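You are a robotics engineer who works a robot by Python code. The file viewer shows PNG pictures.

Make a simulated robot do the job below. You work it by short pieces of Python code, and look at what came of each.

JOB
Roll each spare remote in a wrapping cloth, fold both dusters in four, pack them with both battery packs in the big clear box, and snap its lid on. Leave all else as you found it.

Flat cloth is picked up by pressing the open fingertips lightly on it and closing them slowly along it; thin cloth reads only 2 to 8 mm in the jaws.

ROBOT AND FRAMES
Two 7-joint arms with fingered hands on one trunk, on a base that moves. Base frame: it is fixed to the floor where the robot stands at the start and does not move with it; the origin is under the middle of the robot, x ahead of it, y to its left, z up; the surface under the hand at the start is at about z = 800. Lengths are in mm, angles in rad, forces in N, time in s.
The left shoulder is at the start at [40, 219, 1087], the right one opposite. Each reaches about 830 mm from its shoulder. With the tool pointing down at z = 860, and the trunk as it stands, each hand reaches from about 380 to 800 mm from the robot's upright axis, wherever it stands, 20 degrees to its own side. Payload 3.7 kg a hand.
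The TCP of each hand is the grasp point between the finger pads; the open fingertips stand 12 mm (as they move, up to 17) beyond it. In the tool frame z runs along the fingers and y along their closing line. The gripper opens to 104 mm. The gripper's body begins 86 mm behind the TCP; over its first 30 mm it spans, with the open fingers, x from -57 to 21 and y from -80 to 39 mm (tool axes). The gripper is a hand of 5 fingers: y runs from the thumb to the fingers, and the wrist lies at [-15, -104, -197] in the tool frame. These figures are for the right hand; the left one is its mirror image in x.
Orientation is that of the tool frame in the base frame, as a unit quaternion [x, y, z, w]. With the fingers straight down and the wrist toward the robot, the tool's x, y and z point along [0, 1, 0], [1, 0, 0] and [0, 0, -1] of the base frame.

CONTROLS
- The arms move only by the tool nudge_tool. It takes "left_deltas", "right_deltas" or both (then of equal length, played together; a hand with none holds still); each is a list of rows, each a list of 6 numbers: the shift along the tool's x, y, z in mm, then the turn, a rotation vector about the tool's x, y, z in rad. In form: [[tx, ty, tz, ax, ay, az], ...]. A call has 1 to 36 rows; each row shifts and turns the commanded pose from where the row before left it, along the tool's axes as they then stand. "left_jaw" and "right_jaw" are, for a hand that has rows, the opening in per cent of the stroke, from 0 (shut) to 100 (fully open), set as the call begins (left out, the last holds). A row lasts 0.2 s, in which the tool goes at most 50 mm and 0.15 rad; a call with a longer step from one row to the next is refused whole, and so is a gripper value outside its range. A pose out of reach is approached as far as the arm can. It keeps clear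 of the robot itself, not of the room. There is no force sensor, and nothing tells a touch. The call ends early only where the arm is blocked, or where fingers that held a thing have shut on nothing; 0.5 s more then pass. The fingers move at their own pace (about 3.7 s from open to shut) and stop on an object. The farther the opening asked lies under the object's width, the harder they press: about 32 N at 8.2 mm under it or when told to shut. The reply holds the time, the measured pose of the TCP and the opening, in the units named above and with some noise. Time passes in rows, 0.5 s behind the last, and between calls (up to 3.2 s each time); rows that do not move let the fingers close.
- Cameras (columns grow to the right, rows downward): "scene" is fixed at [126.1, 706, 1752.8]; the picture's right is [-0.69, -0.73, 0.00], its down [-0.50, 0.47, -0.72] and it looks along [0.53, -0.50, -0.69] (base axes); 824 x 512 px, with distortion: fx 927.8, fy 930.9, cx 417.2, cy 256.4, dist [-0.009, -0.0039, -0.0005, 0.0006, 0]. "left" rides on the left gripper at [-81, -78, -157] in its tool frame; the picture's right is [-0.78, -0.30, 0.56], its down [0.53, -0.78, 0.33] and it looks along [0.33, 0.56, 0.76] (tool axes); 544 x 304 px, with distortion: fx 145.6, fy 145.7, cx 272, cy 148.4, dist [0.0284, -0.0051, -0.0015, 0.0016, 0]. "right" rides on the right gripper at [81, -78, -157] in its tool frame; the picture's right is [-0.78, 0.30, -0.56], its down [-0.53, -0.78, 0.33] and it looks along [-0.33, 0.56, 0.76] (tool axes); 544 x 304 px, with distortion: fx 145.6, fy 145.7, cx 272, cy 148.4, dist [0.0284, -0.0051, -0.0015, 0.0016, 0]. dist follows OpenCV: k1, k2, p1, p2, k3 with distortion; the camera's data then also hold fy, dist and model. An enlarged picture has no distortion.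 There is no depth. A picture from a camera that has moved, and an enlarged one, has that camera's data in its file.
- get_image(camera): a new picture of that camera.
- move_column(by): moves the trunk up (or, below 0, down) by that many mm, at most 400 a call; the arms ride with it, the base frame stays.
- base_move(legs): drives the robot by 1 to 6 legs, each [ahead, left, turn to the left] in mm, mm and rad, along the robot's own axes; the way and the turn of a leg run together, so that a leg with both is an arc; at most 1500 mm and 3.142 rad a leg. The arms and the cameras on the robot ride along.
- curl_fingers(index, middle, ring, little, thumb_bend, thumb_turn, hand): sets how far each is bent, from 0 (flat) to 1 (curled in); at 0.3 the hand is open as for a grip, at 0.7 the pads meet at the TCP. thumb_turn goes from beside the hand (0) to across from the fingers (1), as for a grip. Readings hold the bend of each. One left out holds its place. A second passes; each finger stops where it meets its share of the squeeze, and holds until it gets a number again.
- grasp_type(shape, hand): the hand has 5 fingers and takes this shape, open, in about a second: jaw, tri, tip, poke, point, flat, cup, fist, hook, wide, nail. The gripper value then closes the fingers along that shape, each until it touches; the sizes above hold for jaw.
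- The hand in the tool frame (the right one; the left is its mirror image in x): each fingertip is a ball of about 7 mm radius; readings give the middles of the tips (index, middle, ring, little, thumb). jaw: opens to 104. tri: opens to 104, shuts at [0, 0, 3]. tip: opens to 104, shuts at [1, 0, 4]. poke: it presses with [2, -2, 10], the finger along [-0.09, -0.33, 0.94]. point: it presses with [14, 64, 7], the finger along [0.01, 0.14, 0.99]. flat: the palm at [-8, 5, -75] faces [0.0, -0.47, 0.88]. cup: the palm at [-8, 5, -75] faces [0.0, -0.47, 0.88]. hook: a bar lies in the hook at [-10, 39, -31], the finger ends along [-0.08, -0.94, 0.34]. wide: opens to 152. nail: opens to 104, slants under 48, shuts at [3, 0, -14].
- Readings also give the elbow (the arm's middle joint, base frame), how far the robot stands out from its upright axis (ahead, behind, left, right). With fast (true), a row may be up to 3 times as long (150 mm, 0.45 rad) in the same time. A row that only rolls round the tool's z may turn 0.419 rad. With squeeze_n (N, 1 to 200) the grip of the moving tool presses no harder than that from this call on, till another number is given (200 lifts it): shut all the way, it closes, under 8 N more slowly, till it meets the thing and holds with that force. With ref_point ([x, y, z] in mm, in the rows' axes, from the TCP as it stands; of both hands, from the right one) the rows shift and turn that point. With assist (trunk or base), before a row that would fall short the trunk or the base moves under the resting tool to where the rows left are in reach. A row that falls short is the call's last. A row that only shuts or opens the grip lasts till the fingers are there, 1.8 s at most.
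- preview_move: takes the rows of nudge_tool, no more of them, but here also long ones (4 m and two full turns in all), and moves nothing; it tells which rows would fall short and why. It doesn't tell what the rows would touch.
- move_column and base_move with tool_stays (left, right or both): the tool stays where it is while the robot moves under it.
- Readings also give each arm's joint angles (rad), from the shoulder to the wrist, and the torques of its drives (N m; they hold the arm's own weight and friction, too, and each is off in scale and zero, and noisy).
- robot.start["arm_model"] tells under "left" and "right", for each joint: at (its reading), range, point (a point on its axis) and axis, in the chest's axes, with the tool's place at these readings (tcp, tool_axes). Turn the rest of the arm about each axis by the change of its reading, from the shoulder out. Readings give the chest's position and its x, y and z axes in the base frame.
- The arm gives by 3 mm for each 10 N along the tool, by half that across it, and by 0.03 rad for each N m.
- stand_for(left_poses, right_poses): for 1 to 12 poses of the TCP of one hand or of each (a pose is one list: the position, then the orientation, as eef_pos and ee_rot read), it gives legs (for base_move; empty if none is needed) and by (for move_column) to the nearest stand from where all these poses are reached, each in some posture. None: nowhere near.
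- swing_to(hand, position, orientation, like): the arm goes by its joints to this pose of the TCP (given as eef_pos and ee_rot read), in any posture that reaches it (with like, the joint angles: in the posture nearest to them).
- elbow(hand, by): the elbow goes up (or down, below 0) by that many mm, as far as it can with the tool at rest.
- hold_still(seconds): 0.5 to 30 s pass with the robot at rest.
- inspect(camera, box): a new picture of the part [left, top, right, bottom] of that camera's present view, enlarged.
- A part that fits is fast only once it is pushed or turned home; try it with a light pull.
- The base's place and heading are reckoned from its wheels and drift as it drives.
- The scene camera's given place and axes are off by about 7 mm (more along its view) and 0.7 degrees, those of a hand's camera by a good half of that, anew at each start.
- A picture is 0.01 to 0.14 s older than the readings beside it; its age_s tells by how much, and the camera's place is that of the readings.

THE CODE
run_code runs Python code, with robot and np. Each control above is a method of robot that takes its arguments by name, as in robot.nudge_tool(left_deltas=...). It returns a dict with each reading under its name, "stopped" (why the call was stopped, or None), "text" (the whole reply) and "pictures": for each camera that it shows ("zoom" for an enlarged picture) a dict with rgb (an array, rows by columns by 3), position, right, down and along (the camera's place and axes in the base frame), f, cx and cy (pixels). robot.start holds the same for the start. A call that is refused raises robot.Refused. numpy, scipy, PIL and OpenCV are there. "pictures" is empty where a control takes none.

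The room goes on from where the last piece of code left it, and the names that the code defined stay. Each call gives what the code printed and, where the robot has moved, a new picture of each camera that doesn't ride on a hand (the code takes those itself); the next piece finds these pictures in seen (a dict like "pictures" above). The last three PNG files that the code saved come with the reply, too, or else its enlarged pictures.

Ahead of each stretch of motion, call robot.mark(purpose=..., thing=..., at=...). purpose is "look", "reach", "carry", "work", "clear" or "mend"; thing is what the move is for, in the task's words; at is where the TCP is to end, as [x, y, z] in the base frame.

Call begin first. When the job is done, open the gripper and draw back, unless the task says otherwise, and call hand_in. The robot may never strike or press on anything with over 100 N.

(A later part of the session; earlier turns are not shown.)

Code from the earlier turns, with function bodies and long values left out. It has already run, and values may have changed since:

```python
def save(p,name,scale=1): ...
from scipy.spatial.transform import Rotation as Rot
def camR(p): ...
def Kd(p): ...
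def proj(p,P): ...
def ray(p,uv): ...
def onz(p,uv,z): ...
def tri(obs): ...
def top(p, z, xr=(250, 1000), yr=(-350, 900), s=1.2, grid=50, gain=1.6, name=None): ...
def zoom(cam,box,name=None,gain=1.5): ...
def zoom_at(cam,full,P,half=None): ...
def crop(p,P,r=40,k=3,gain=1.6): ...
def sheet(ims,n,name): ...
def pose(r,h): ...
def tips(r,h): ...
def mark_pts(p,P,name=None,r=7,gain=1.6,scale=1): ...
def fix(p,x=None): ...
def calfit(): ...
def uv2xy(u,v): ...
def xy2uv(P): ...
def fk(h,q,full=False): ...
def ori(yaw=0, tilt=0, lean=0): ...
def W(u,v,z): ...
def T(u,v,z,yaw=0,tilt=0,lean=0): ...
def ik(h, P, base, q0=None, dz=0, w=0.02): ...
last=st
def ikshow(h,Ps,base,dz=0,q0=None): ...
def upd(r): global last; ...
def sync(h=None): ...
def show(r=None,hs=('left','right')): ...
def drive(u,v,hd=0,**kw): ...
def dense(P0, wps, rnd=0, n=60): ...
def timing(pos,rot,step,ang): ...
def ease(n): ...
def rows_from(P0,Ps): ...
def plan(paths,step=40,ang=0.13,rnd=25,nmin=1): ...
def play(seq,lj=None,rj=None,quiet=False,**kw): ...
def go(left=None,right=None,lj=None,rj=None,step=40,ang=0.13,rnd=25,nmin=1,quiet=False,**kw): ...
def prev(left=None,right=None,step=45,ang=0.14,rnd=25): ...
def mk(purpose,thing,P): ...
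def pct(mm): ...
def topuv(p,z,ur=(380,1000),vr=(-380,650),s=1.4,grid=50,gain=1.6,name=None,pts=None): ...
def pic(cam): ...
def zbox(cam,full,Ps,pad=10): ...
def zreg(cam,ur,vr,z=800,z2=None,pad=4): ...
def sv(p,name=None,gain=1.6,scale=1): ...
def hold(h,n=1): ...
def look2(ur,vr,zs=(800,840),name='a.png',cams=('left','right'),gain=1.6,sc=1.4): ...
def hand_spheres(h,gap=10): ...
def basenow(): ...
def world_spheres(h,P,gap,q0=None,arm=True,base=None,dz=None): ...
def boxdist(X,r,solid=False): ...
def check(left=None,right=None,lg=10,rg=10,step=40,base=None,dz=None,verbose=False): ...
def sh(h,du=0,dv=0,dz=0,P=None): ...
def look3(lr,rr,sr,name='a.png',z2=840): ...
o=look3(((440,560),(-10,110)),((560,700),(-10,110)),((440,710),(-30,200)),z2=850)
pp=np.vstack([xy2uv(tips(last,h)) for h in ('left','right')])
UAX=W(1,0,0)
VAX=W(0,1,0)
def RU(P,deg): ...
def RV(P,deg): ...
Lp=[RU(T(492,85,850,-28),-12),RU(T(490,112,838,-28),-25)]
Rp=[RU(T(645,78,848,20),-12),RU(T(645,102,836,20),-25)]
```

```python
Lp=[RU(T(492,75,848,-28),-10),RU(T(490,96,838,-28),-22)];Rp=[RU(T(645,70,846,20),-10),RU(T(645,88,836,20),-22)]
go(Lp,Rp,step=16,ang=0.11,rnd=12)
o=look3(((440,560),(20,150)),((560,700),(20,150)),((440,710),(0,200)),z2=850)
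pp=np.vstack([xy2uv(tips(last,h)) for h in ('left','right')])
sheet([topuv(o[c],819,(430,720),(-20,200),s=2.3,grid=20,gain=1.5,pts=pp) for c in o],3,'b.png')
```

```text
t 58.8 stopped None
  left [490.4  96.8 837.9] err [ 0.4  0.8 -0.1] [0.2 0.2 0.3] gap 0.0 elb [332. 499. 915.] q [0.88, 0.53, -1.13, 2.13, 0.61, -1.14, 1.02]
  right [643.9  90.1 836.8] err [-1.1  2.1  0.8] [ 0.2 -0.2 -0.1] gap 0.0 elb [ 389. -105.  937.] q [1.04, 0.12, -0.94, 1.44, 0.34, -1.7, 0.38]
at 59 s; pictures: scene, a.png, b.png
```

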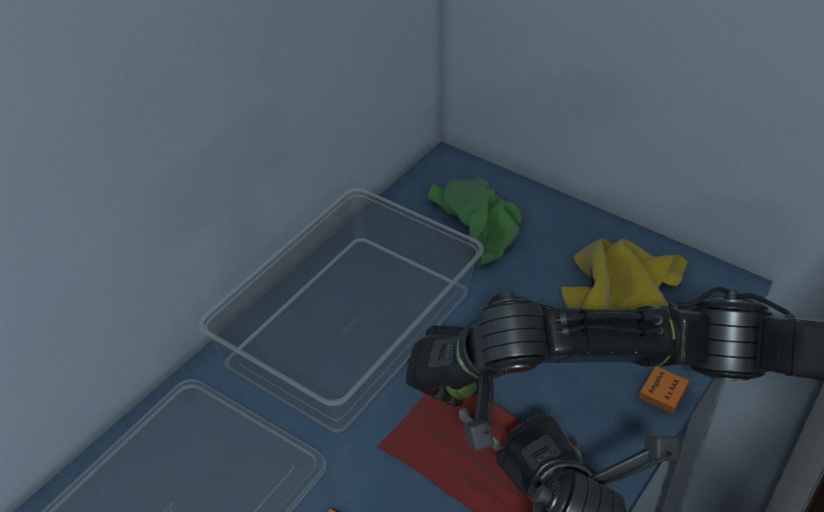

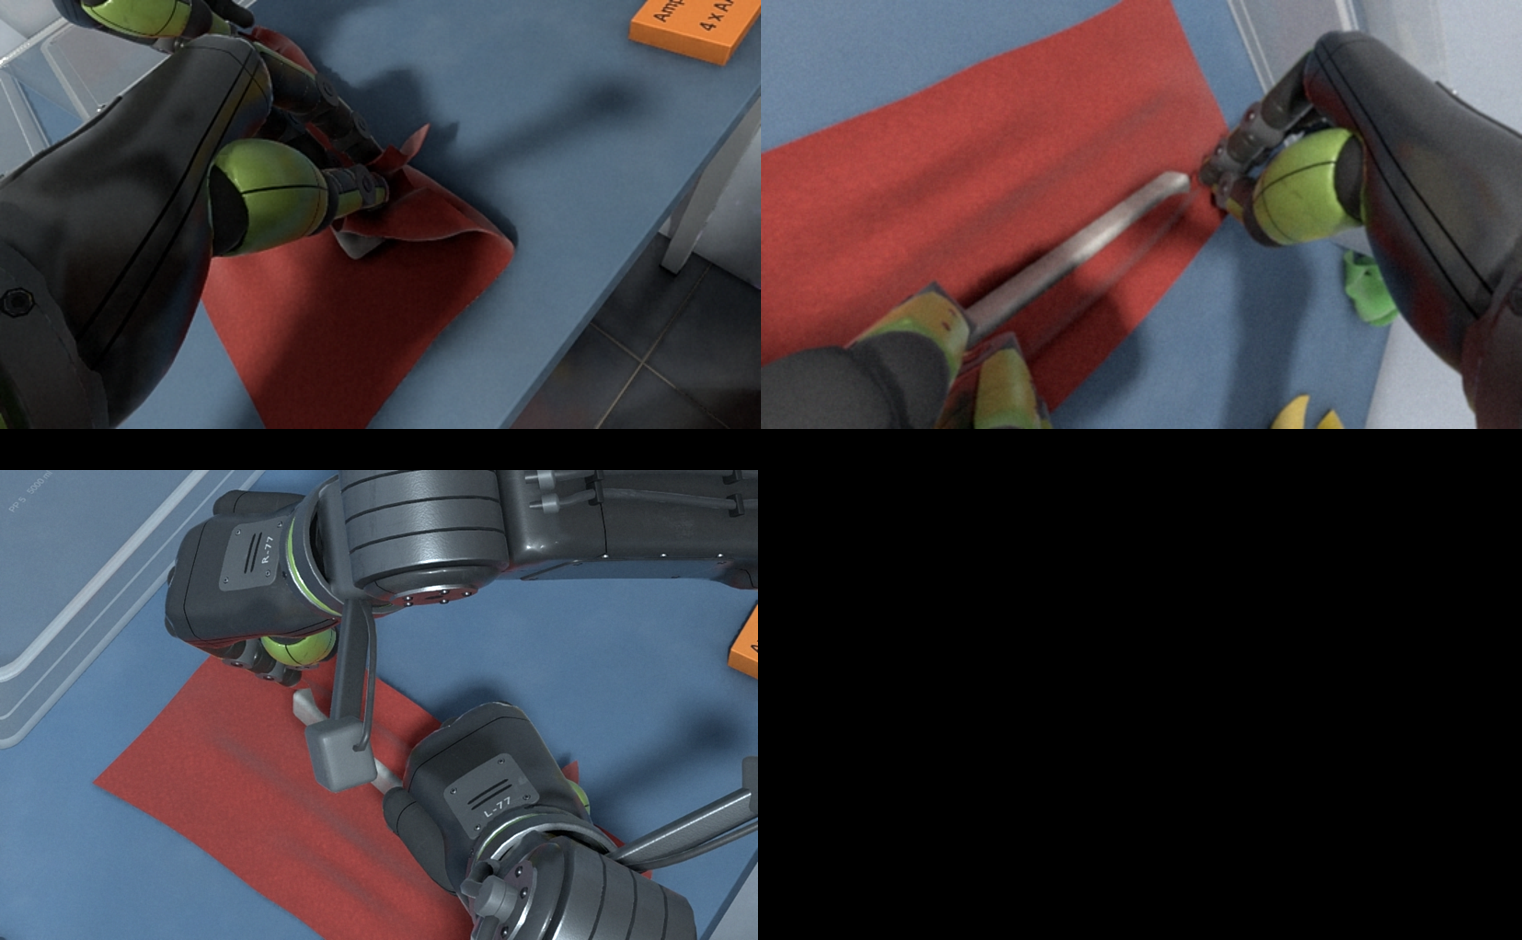

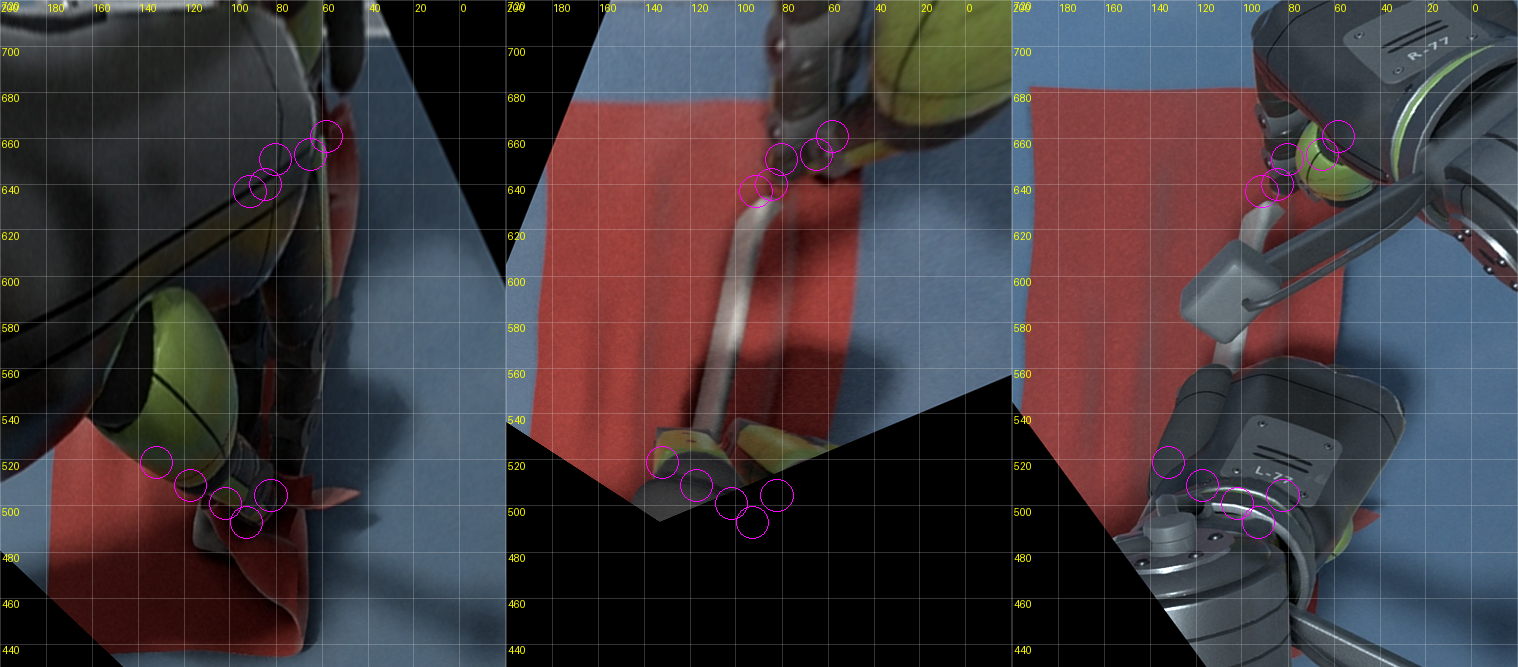

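```python
Lp=[T(492,50,870,-28),T(492,5,905,-28,5),T(494,-15,960,-28,12)];Rp=[T(645,45,868,20),T(645,5,903,20,5),T(645,-15,958,20,12)]
check(Lp+[T(494,-15,1040,-28,25)],Rp+[T(645,-15,1038,20,25)])
prev(Lp+[T(494,-15,1040,-28,25)],Rp+[T(645,-15,1038,20,25)])
mk('mend','red wrapping cloth: draw it out from under the remote',T(494,-15,1040))
go(Lp,Rp,step=22,ang=0.11,rnd=20)
o=look3(((440,680),(-40,160)),((440,700),(-40,160)),((440,710),(-60,200)),z2=900)
```

```text
min: hands -14 box 26 wallR 89 wallB 272 table 63 ikL -0 ikR -0 rows [9, 0, 9, 0, 0, 2, 3] of 10
9 rows: every row is in reach
left fingertips at the last pose, as now bent (base frame): [[504.0, 57.0, 1043.0], [499.0, 78.0, 1037.0], [502.0, 94.0, 1042.0], [505.0, 109.0, 1054.0], [492.0, 66.0, 1039.0]]
right fingertips at the last pose, as now bent (base frame): [[631.0, 99.0, 1035.0], [648.0, 92.0, 1034.0], [652.0, 74.0, 1037.0], [656.0, 59.0, 1051.0], [635.0, 92.0, 1035.0]]
t 61.3 stopped None
  left [492.8 -17.  959.7] err [-1.2 -2.  -0.3] [0.1 0.1 0.3] gap 0.0 elb [ 418.  329. 1014.] q [1.32, -0.02, -1.2, 1.88, 0.6, -1.68, 1.09]
  right [644.9 -14.1 958.1] err [-0.1  0.9  0.1] [ 0.3  0.1 -0.1] gap 0.0 elb [ 354. -221.  934.] q [0.95, 0.47, -0.49, 1.82, 0.7, -1.56, 0.33]
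at 62 s; pictures: scene, a.png
```

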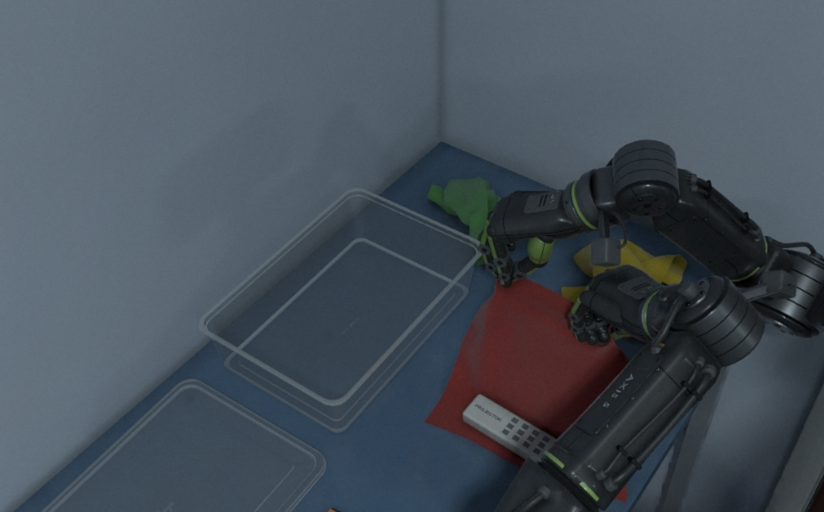

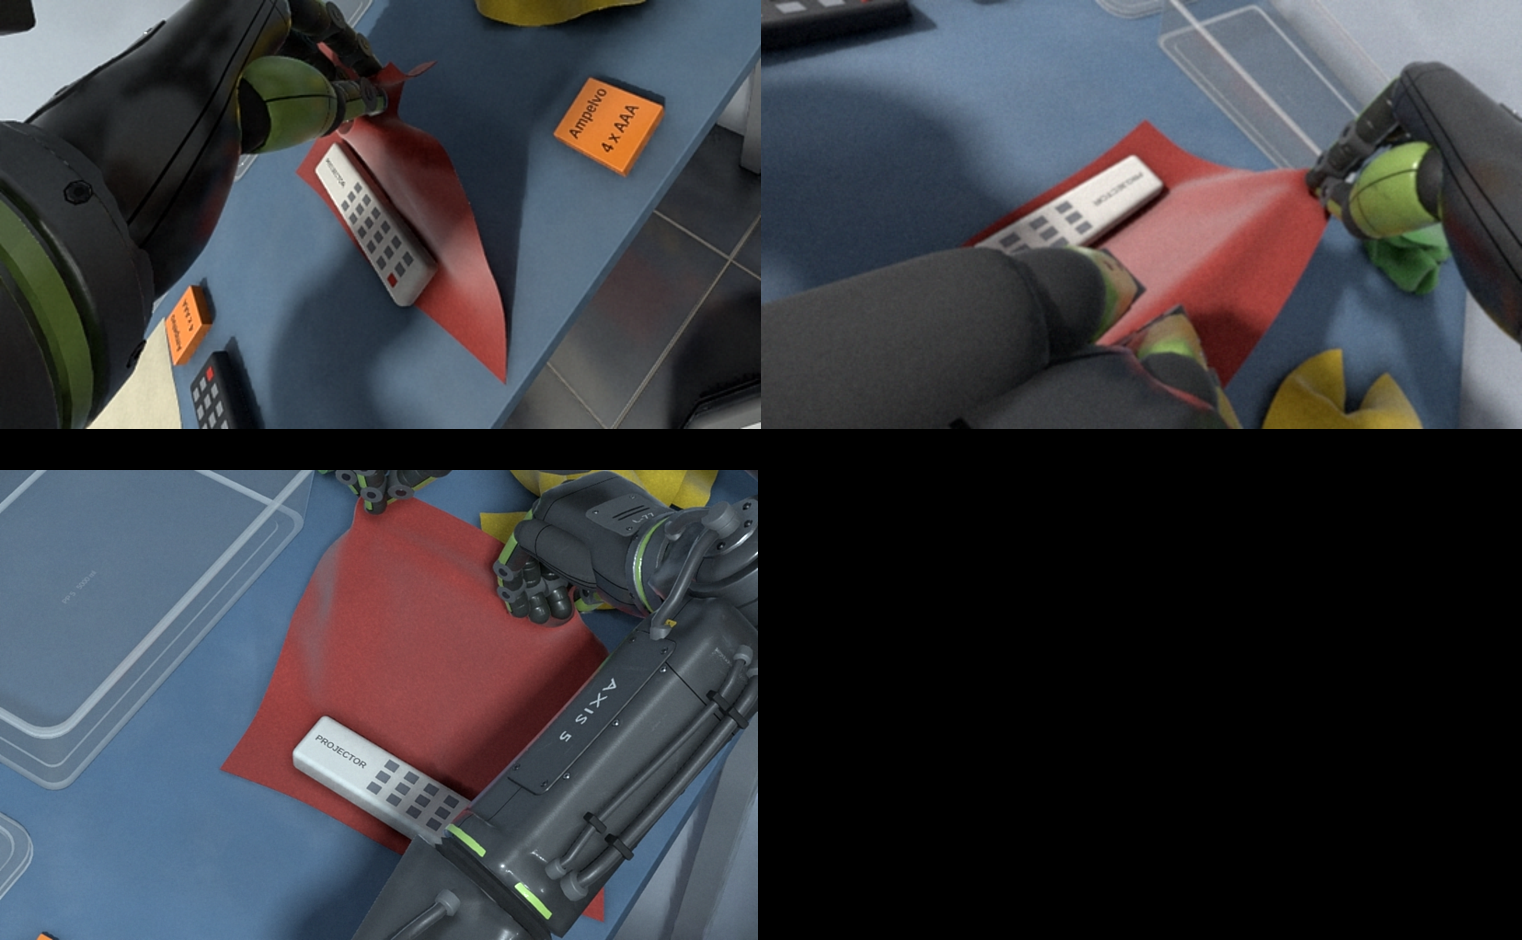

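```python
Lp=[T(490,-10,1000,-28,12),T(488,5,1022,-28,14)];Rp=[T(643,-12,998,20,10),T(641,0,1020,20,8)]
check(Lp,Rp)
go(Lp,Rp,step=20,ang=0.11,rnd=15)
o=look3(((420,680),(-40,160)),((440,700),(-40,160)),((420,710),(-60,200)),z2=900)
sheet([topuv(o[c],805,(400,720),(-60,160),s=2.3,grid=20,gain=1.5) for c in o],3,'b.png')
```

```text
min: hands 7 box 117 wallR 101 wallB 282 table 103 ikL -0 ikR -0 rows [0, 0, 0, 0, 0, 0, 1] of 2
t 63.3 stopped None
  left [ 487.9    2.9 1021.1] err [-0.1 -2.1 -0.9] [0.3 0.3 0.1] gap 0.0 elb [ 427.  353. 1086.] q [1.53, 0.06, -1.2, 1.93, 0.79, -1.67, 1.18]
  right [6.4120e+02 2.0000e-01 1.0197e+03] err [ 0.2  0.2 -0.3] [ 0.  -0.  -0.1] gap 0.0 elb [ 386. -199.  983.] q [1.14, 0.4, -0.51, 1.73, 0.75, -1.73, 0.35]
at 66 s; pictures: scene, a.png, b.png
```

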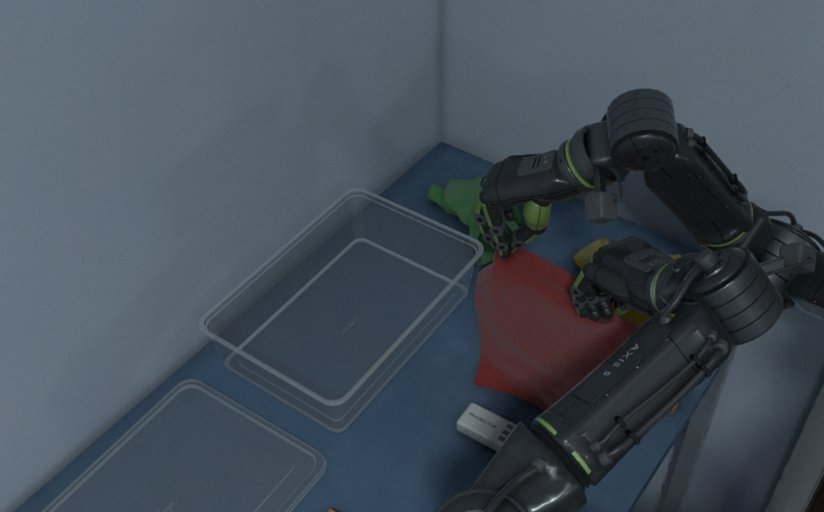

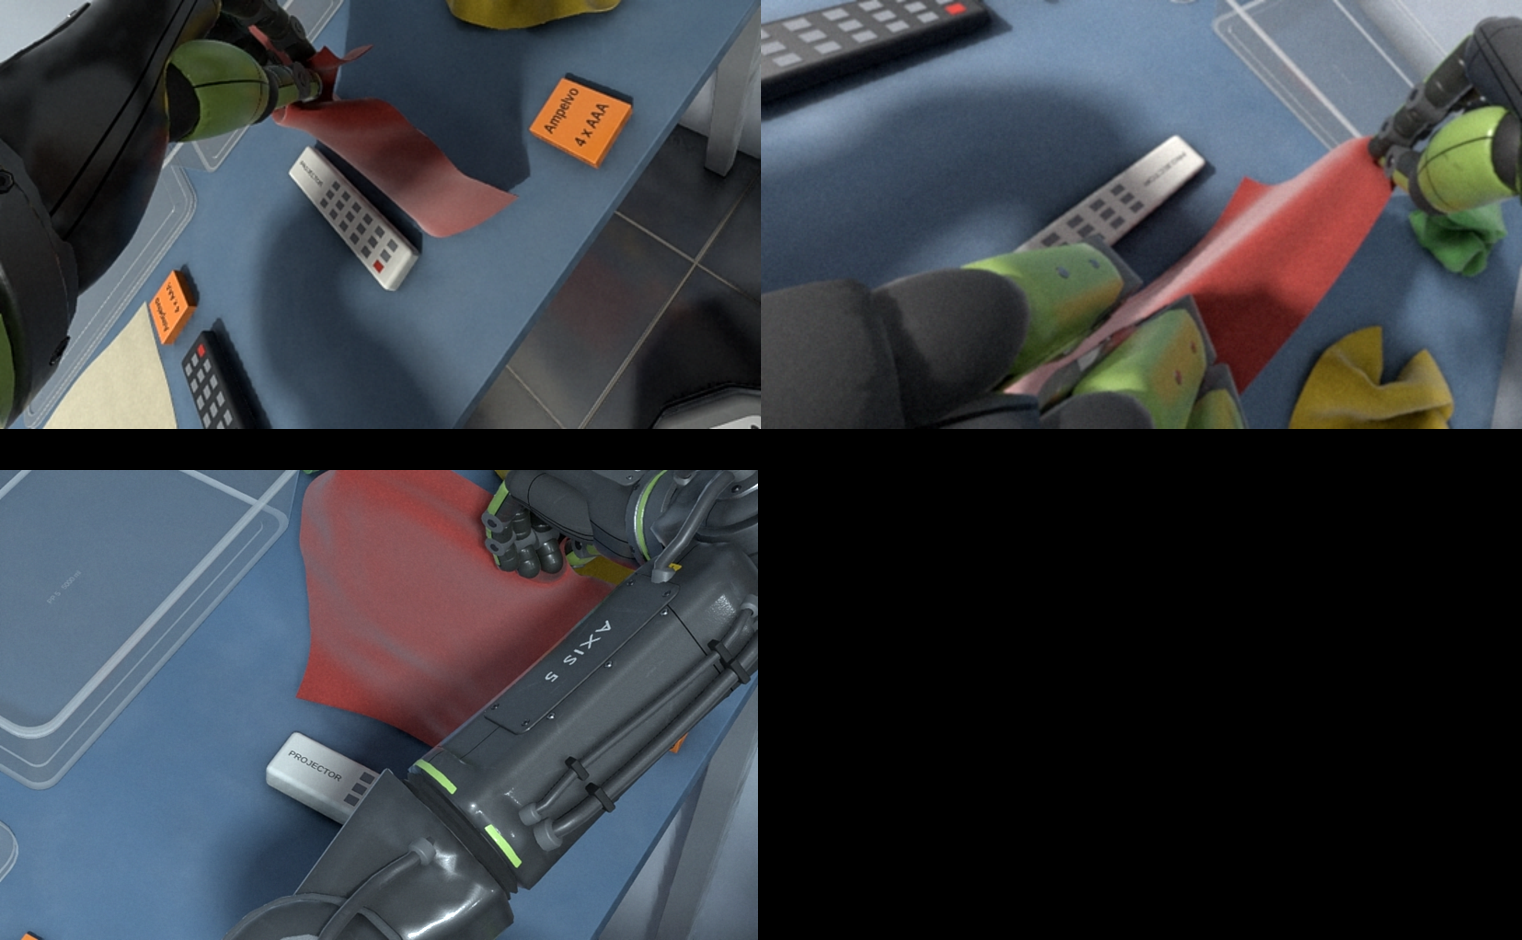

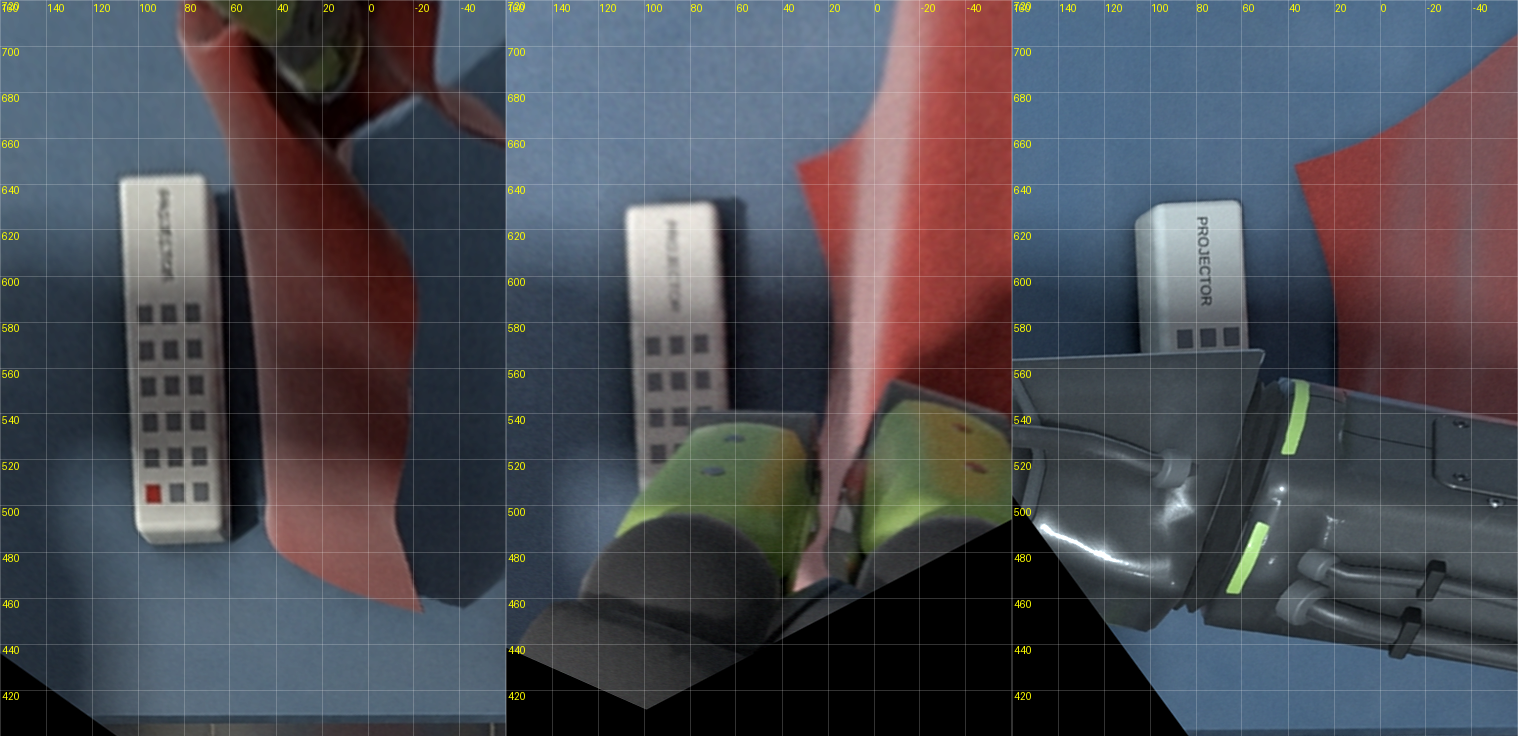

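```python
mk('work','red wrapping cloth: lay its edge over the remote',T(485,225,855))
Lp=[T(485,50,1012,-28,14),T(483,130,940,-28,6),T(482,200,868,-28,0)];Rp=[T(639,54,1010,20,8),T(637,135,938,20,2),T(636,206,866,20,0)]
check(Lp,Rp)
go(Lp,Rp,step=22,ang=0.11,rnd=20)
o=look3(((420,680),(20,260)),((440,700),(20,260)),((420,710),(20,260)),z2=850)
sheet([topuv(o[c],815,(400,720),(20,260),s=2.1,grid=20,gain=1.5) for c in o],3,'b.png')
```

```text
min: hands 17 box 40 wallR 125 wallB 281 table 86 ikL -0 ikR -0 rows [0, 8, 0, 8, 8, 6, 6] of 9
t 69.4 stopped None
  left [482.4 200.8 867.7] err [ 0.4  0.8 -0.3] [0.2 0.1 0.2] gap 0.0 elb [348. 543. 999.] q [1.19, 0.7, -1.23, 2.24, 0.87, -1.44, 0.95]
  right [634.4 208.8 865.6] err [-1.6  2.8 -0.4] [ 0.2  0.  -0.1] gap 0.0 elb [399. -74. 954.] q [1.1, 0.02, -0.96, 1.39, 0.53, -1.5, 0.66]
at 70 s; pictures: scene, a.png, b.png
```

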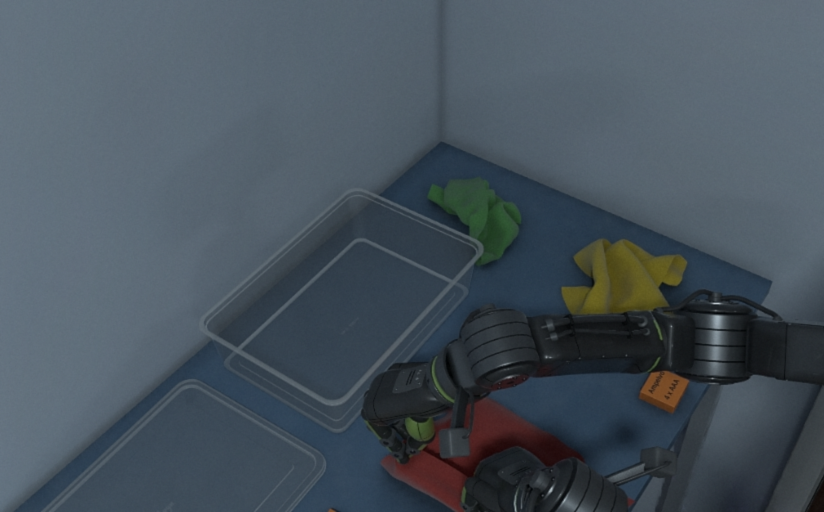

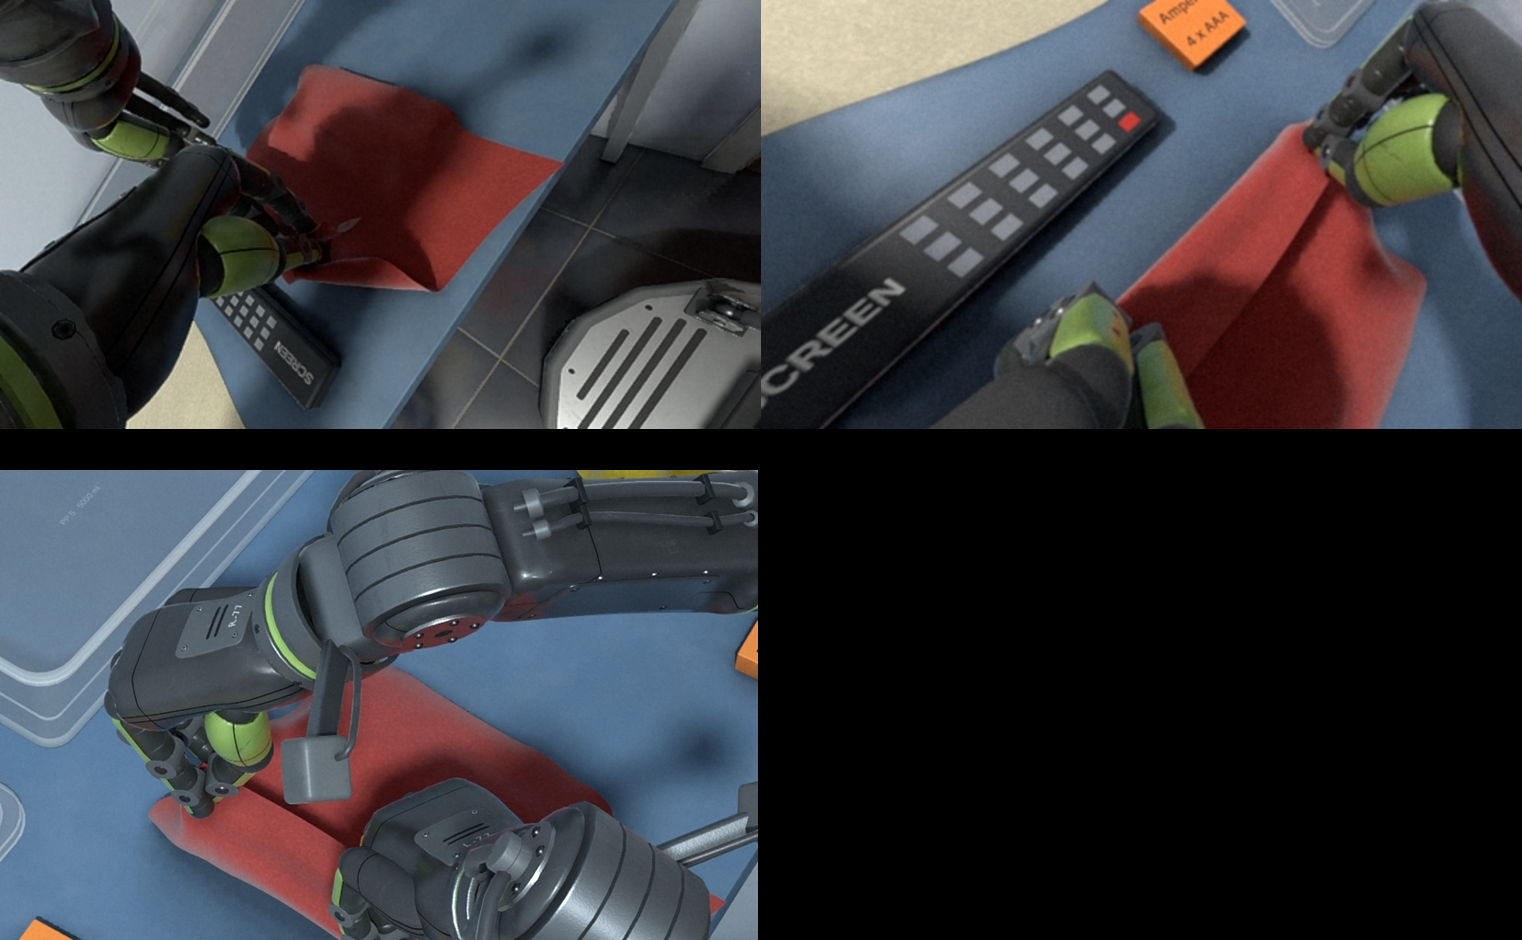

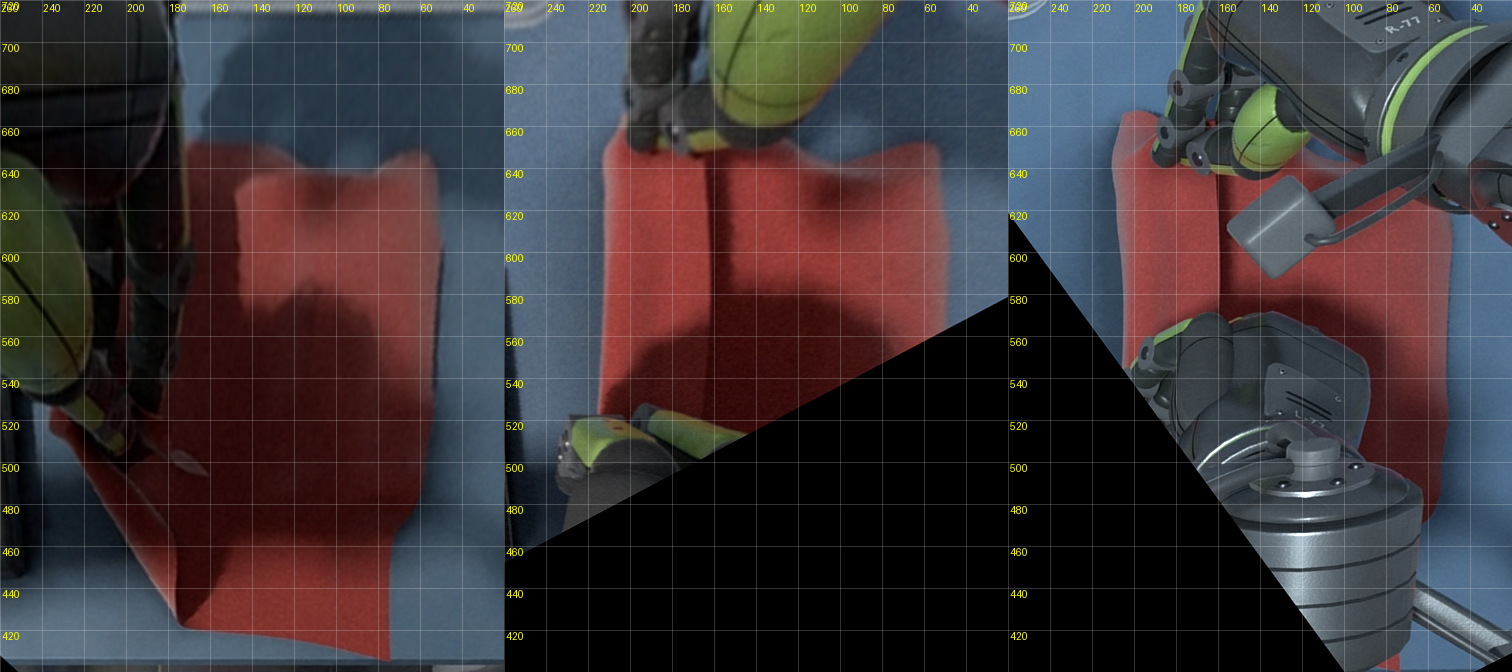

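```python
mk('mend','red wrapping cloth: centre it on the remote',T(510,208,866))
Lp=[T(492,125,950,-28,6),T(510,48,1024,-28,14)];Rp=[T(645,130,948,20,2),T(664,52,1022,20,8)]
check(Lp,Rp)
go(Lp,Rp,step=32,ang=0.11,rnd=20)
o=look3(((420,700),(0,160)),((440,700),(0,160)),((420,710),(0,200)),z2=850)
sheet([topuv(o[c],803,(400,720),(0,200),s=2.1,grid=20,gain=1.5) for c in o],3,'b.png')
```

```text
min: hands 17 box 44 wallR 136 wallB 259 table 103 ikL -0 ikR -0 rows [7, 0, 7, 7, 0, 2, 2] of 8
t 71.9 stopped None
  left [ 509.5   46.1 1023.2] err [-0.5 -1.9 -0.8] [0.4 0.3 0.1] gap 0.0 elb [ 423.  397. 1079.] q [1.52, 0.19, -1.16, 1.98, 0.84, -1.63, 1.1]
  right [ 663.8   53.  1021.5] err [-0.2  1.  -0.5] [ 0.5  0.1 -0.1] gap 0.0 elb [ 405. -178. 1014.] q [1.28, 0.34, -0.7, 1.58, 0.78, -1.63, 0.45]
at 73 s; pictures: scene, a.png, b.png
```

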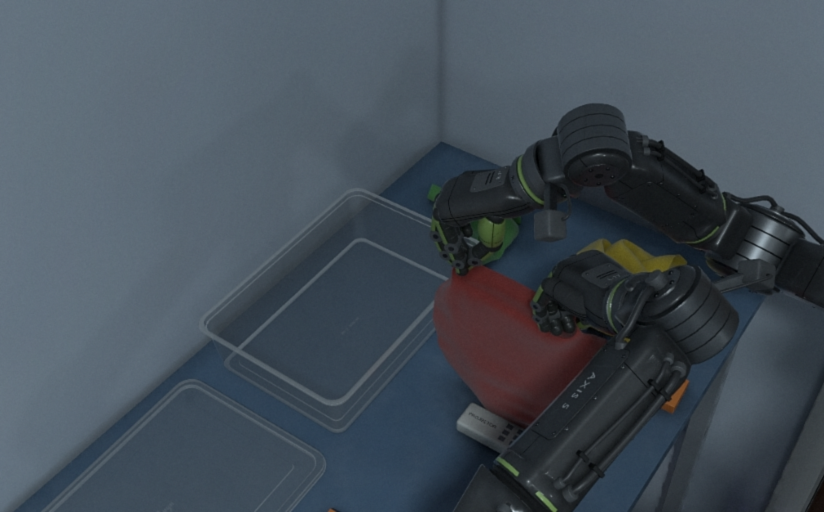

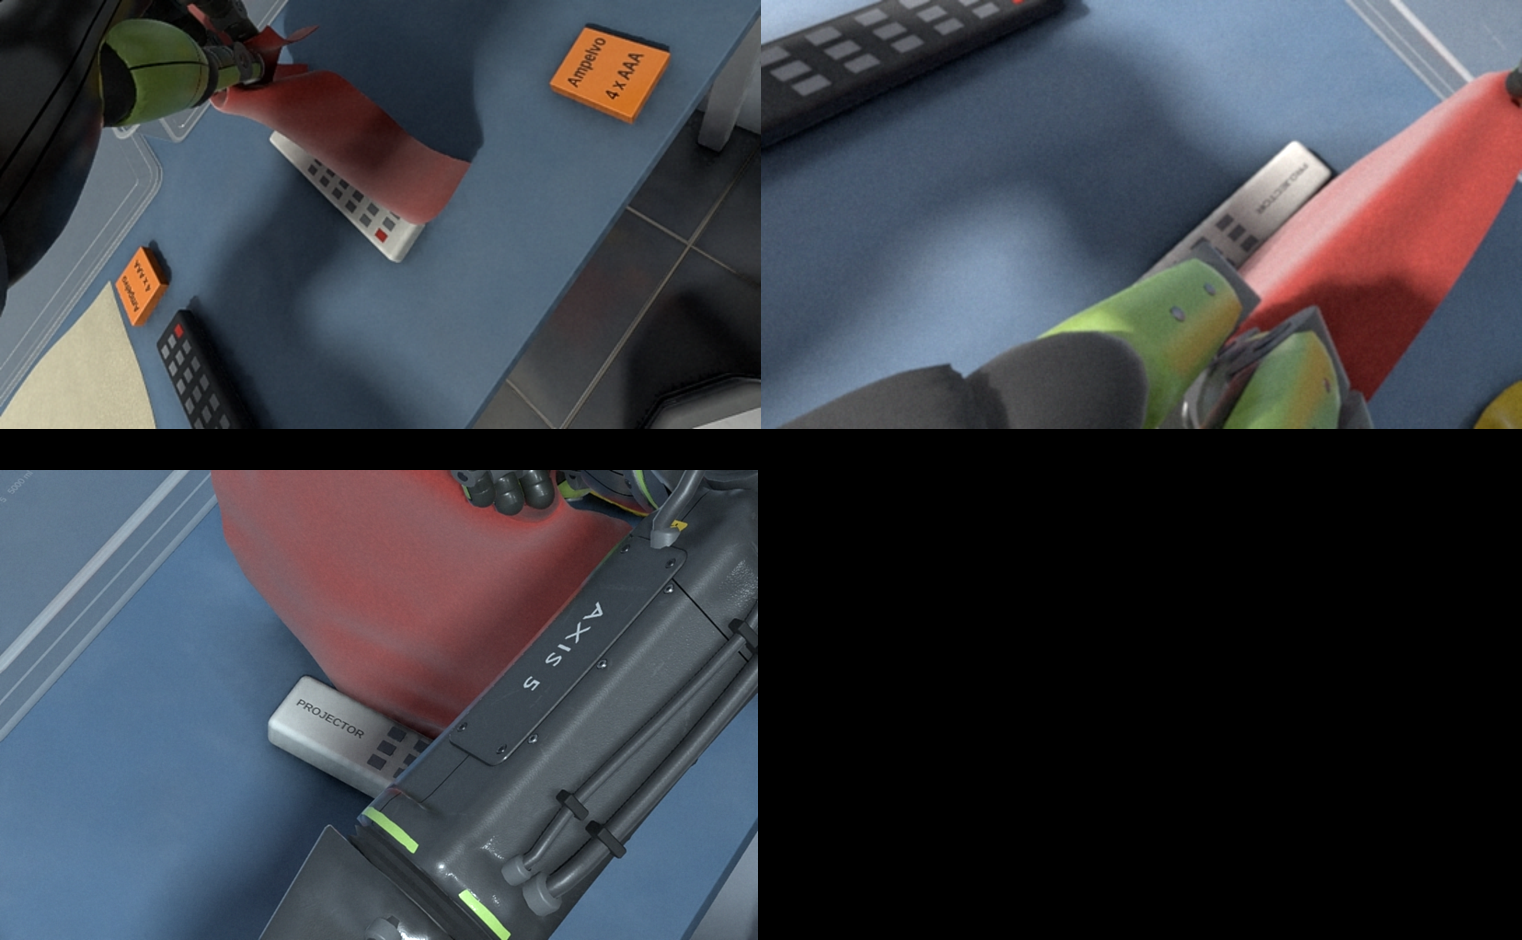

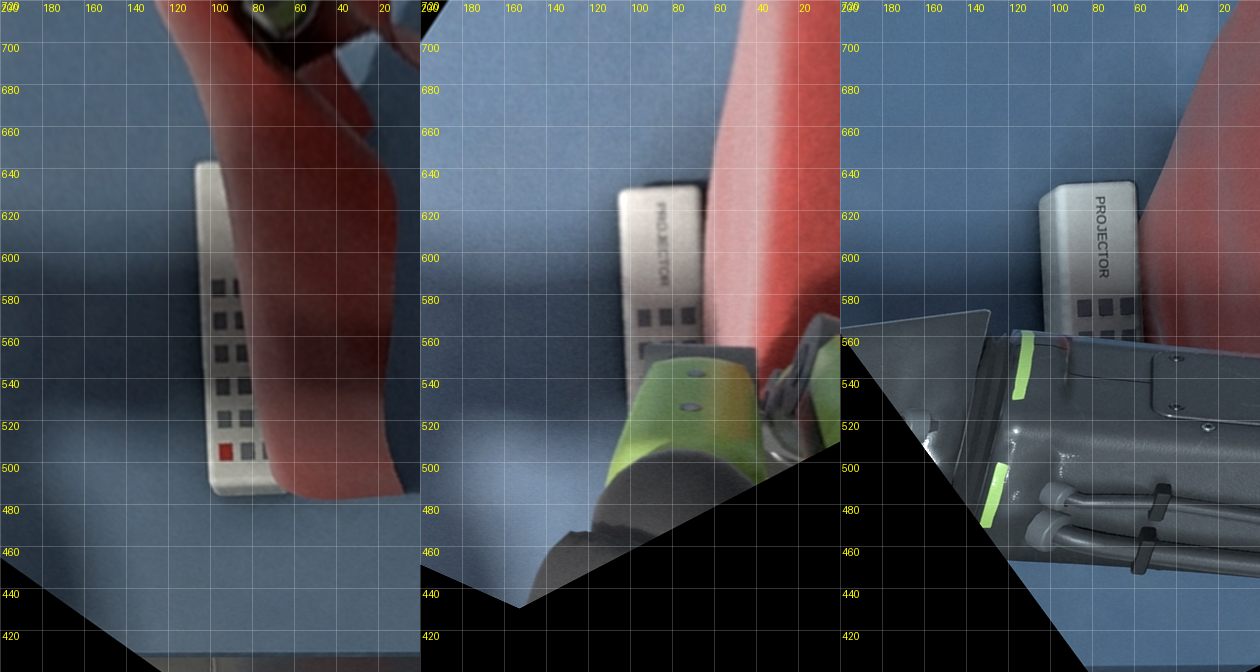

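```python
mk('work','red wrapping cloth: lay its edge over the remote',T(508,202,866))
Lp=[T(510,58,1006,-28,14),T(509,130,938,-28,6),T(508,200,868,-28,0)];Rp=[T(664,62,1004,20,8),T(663,135,936,20,4),T(661,205,866,20,4)]
check(Lp,Rp)
go(Lp,Rp,step=22,ang=0.11,rnd=20)
o=look3(((420,680),(20,260)),((440,700),(20,260)),((420,710),(20,260)),z2=850)
sheet([topuv(o[c],810,(400,720),(20,260),s=2.1,grid=20,gain=1.5) for c in o],3,'b.png')
```

```text
min: hands 17 box 19 wallR 141 wallB 257 table 91 ikL -0 ikR -0 rows [0, 6, 0, 3, 6, 4, 4] of 7
t 76.1 stopped None
  left [508.4 200.3 868.3] err [0.4 0.3 0.3] [ 0.1  0.3 -0. ] gap 0.0 elb [ 352.  538. 1001.] q [1.2, 0.68, -1.23, 2.15, 0.88, -1.4, 0.89]
  right [659.7 207.8 865.8] err [-1.3  2.8 -0.2] [ 0.2  0.2 -0.1] gap 0.0 elb [397. -74. 952.] q [1.09, 0.02, -0.94, 1.34, 0.48, -1.4, 0.62]
at 76 s; pictures: scene, a.png, b.png
```

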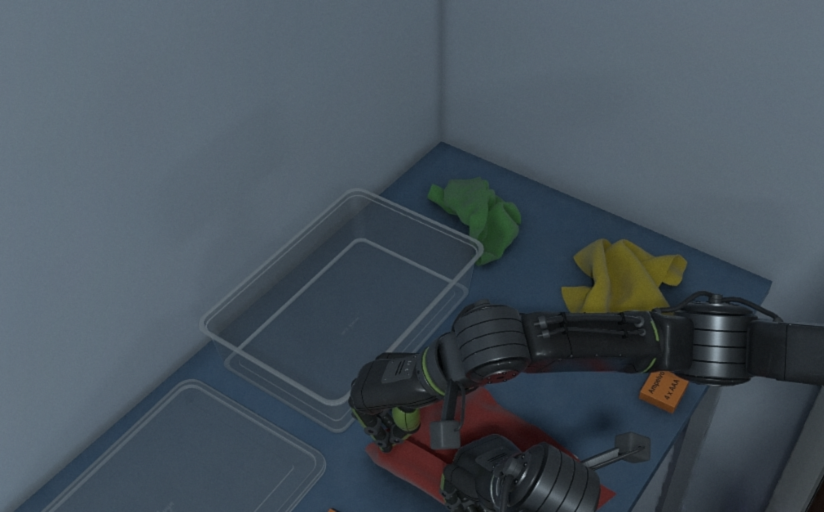

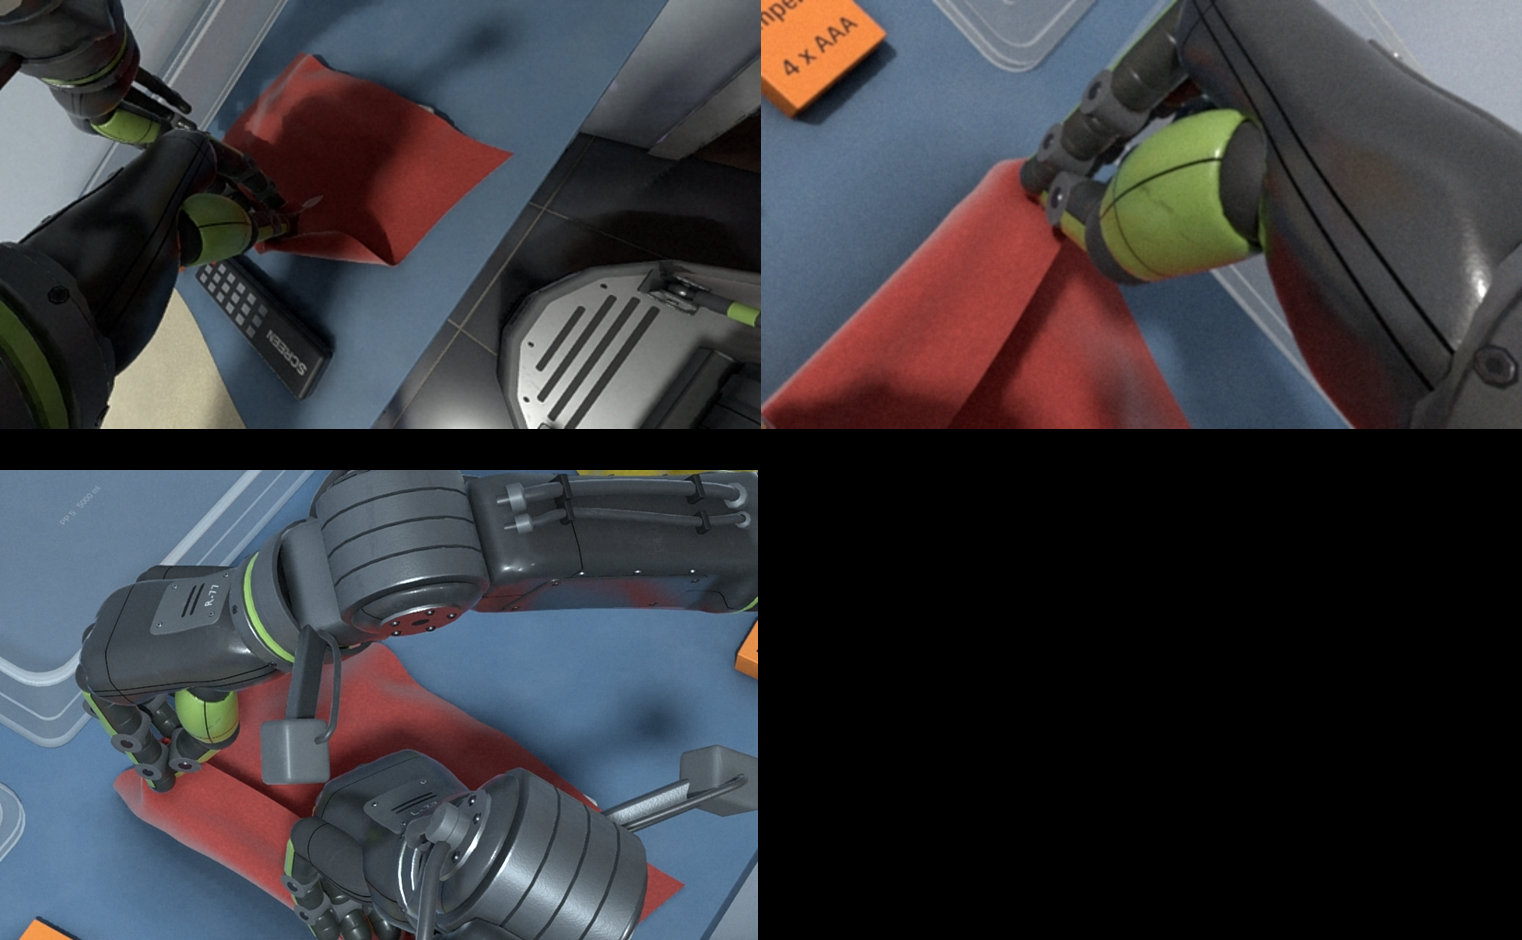

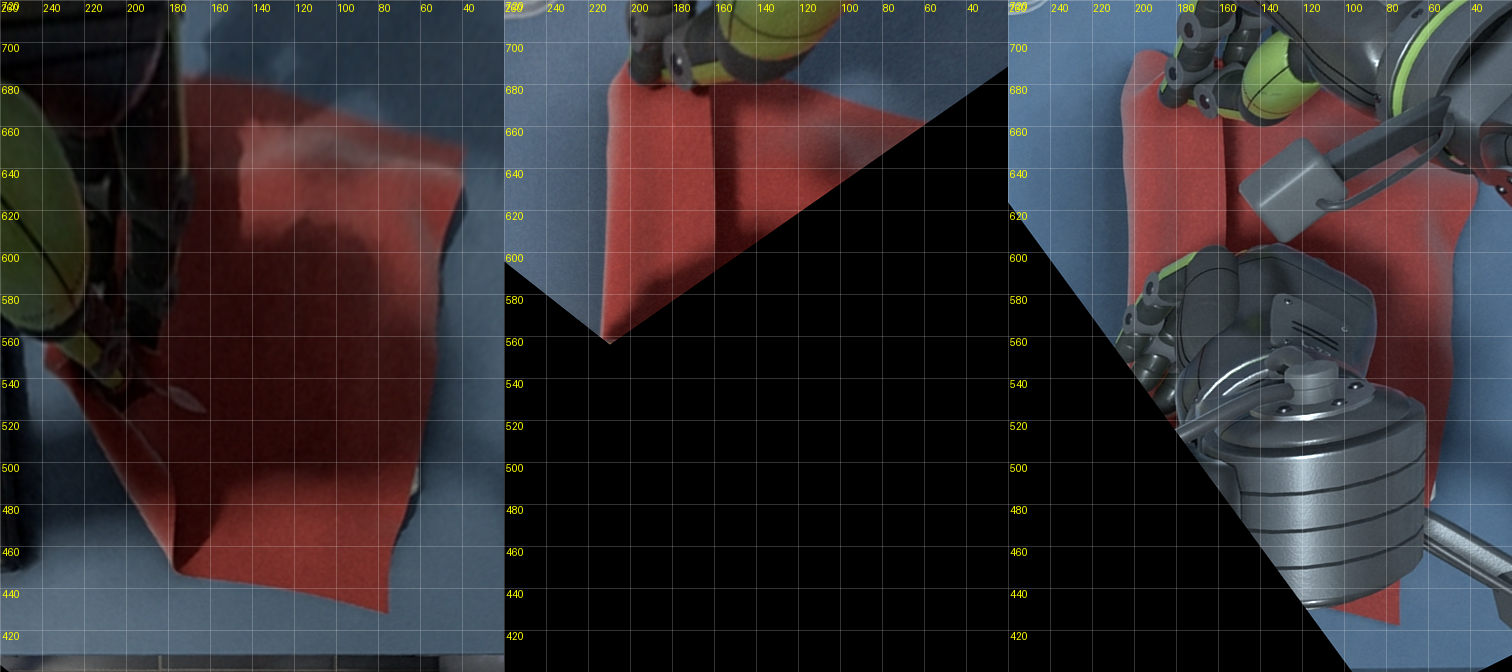

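```python
mk('clear','red wrapping cloth',T(508,200,890))
go([T(508,198,845,-28,0)],[T(661,203,845,20,4)],lj=pct(34),rj=pct(34),nmin=6,quiet=True)
mk('reach','white remote under the red cloth',T(557,84.5,818))
Lp=[T(508,200,885,-30,0),T(520,170,890,-55),T(557,86,870,-87.5)];Rp=[T(658,190,900,22,4),T(630,40,930,40),T(620,-60,915,40)]
check(Lp,Rp,56,46)
check(Lp,Rp,56,46,verbose=True)
```

```text
min: hands 14 box 6 wallR 45 wallB 251 table 87 ikL -0 ikR -0 rows [1, 0, 9, 0, 0, 7, 4] of 10
[[ 15.   6. 235. 251.  87.  -0.  -0.]
 [ 14.  20. 226. 252. 105.  -0.  -0.]
 [ 23.  33. 199. 256. 107.  -0.  -0.]
 [ 42.  42. 169. 260. 107.  -0.  -0.]
 [ 62.  51. 142. 265. 109.  -0.  -0.]
 [ 64.  60. 117. 270. 111.  -0.  -0.]
 [ 62.  64.  93. 274. 107.  -0.  -0.]
 [ 63.  64.  69. 278. 102.  -0.  -0.]
 [ 66.  64.  53. 280.  99.  -0.  -0.]
 [ 68.  64.  45. 282.  97.  -0.  -0.]]
min: hands 14 box 6 wallR 45 wallB 251 table 87 ikL -0 ikR -0 rows [1, 0, 9, 0, 0, 7, 4] of 10
at 78 s; pictures: scene
```

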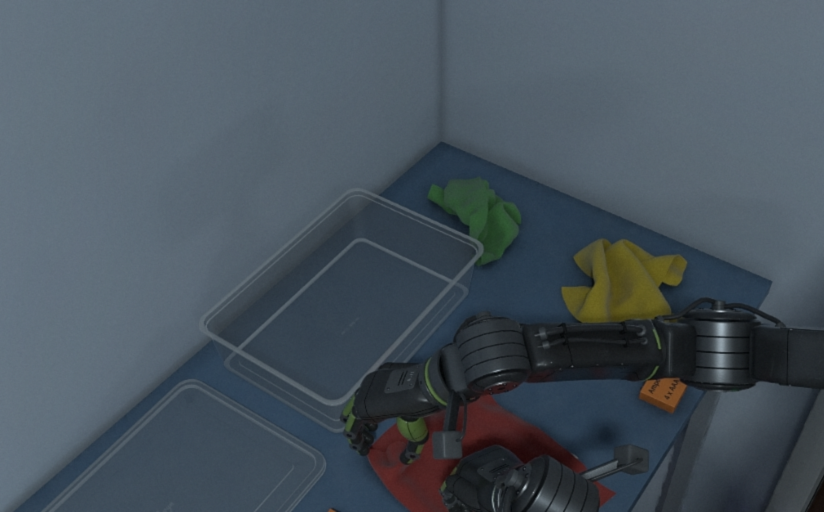

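```python
Lp=[T(508,200,885,-30,0),T(520,170,890,-55),T(557,86,868,-87.5)];Rp=[T(655,192,900,22,4),T(630,40,930,40),T(625,-105,890,55)]
check(Lp,Rp,50,40)
go(Lp,Rp,lj=pct(56),rj=pct(40),rnd=25)
o=look3(((420,700),(20,260)),((420,700),(20,260)),((420,710),(20,260)),z2=830)
pp=xy2uv(tips(last,'left'))
sheet([topuv(o[c],815,(400,720),(20,260),s=2.1,grid=20,gain=1.5,pts=pp) for c in o],3,'b.png')
```

```text
min: hands 16 box 9 wallR 34 wallB 253 table 88 ikL -0 ikR -0 rows [1, 0, 10, 0, 0, 8, 8] of 11
t 81.8 stopped None
  left [556.9  85.5 867.1] err [-0.1 -0.5 -0.9] [0.3 0.  0.2] gap 55.1 elb [ 407.  431. 1010.] q [1.3, 0.3, -1.23, 1.44, 1.56, -1.21, -0.5]
  right [ 624.9 -104.1  890. ] err [-0.1  0.9  0. ] [ 0.   0.  -0.2] gap 38.9 elb [ 325. -284.  962.] q [0.97, 0.71, -0.55, 1.48, 1.34, -1.5, -0.5]
at 82 s; pictures: scene, a.png, b.png
```

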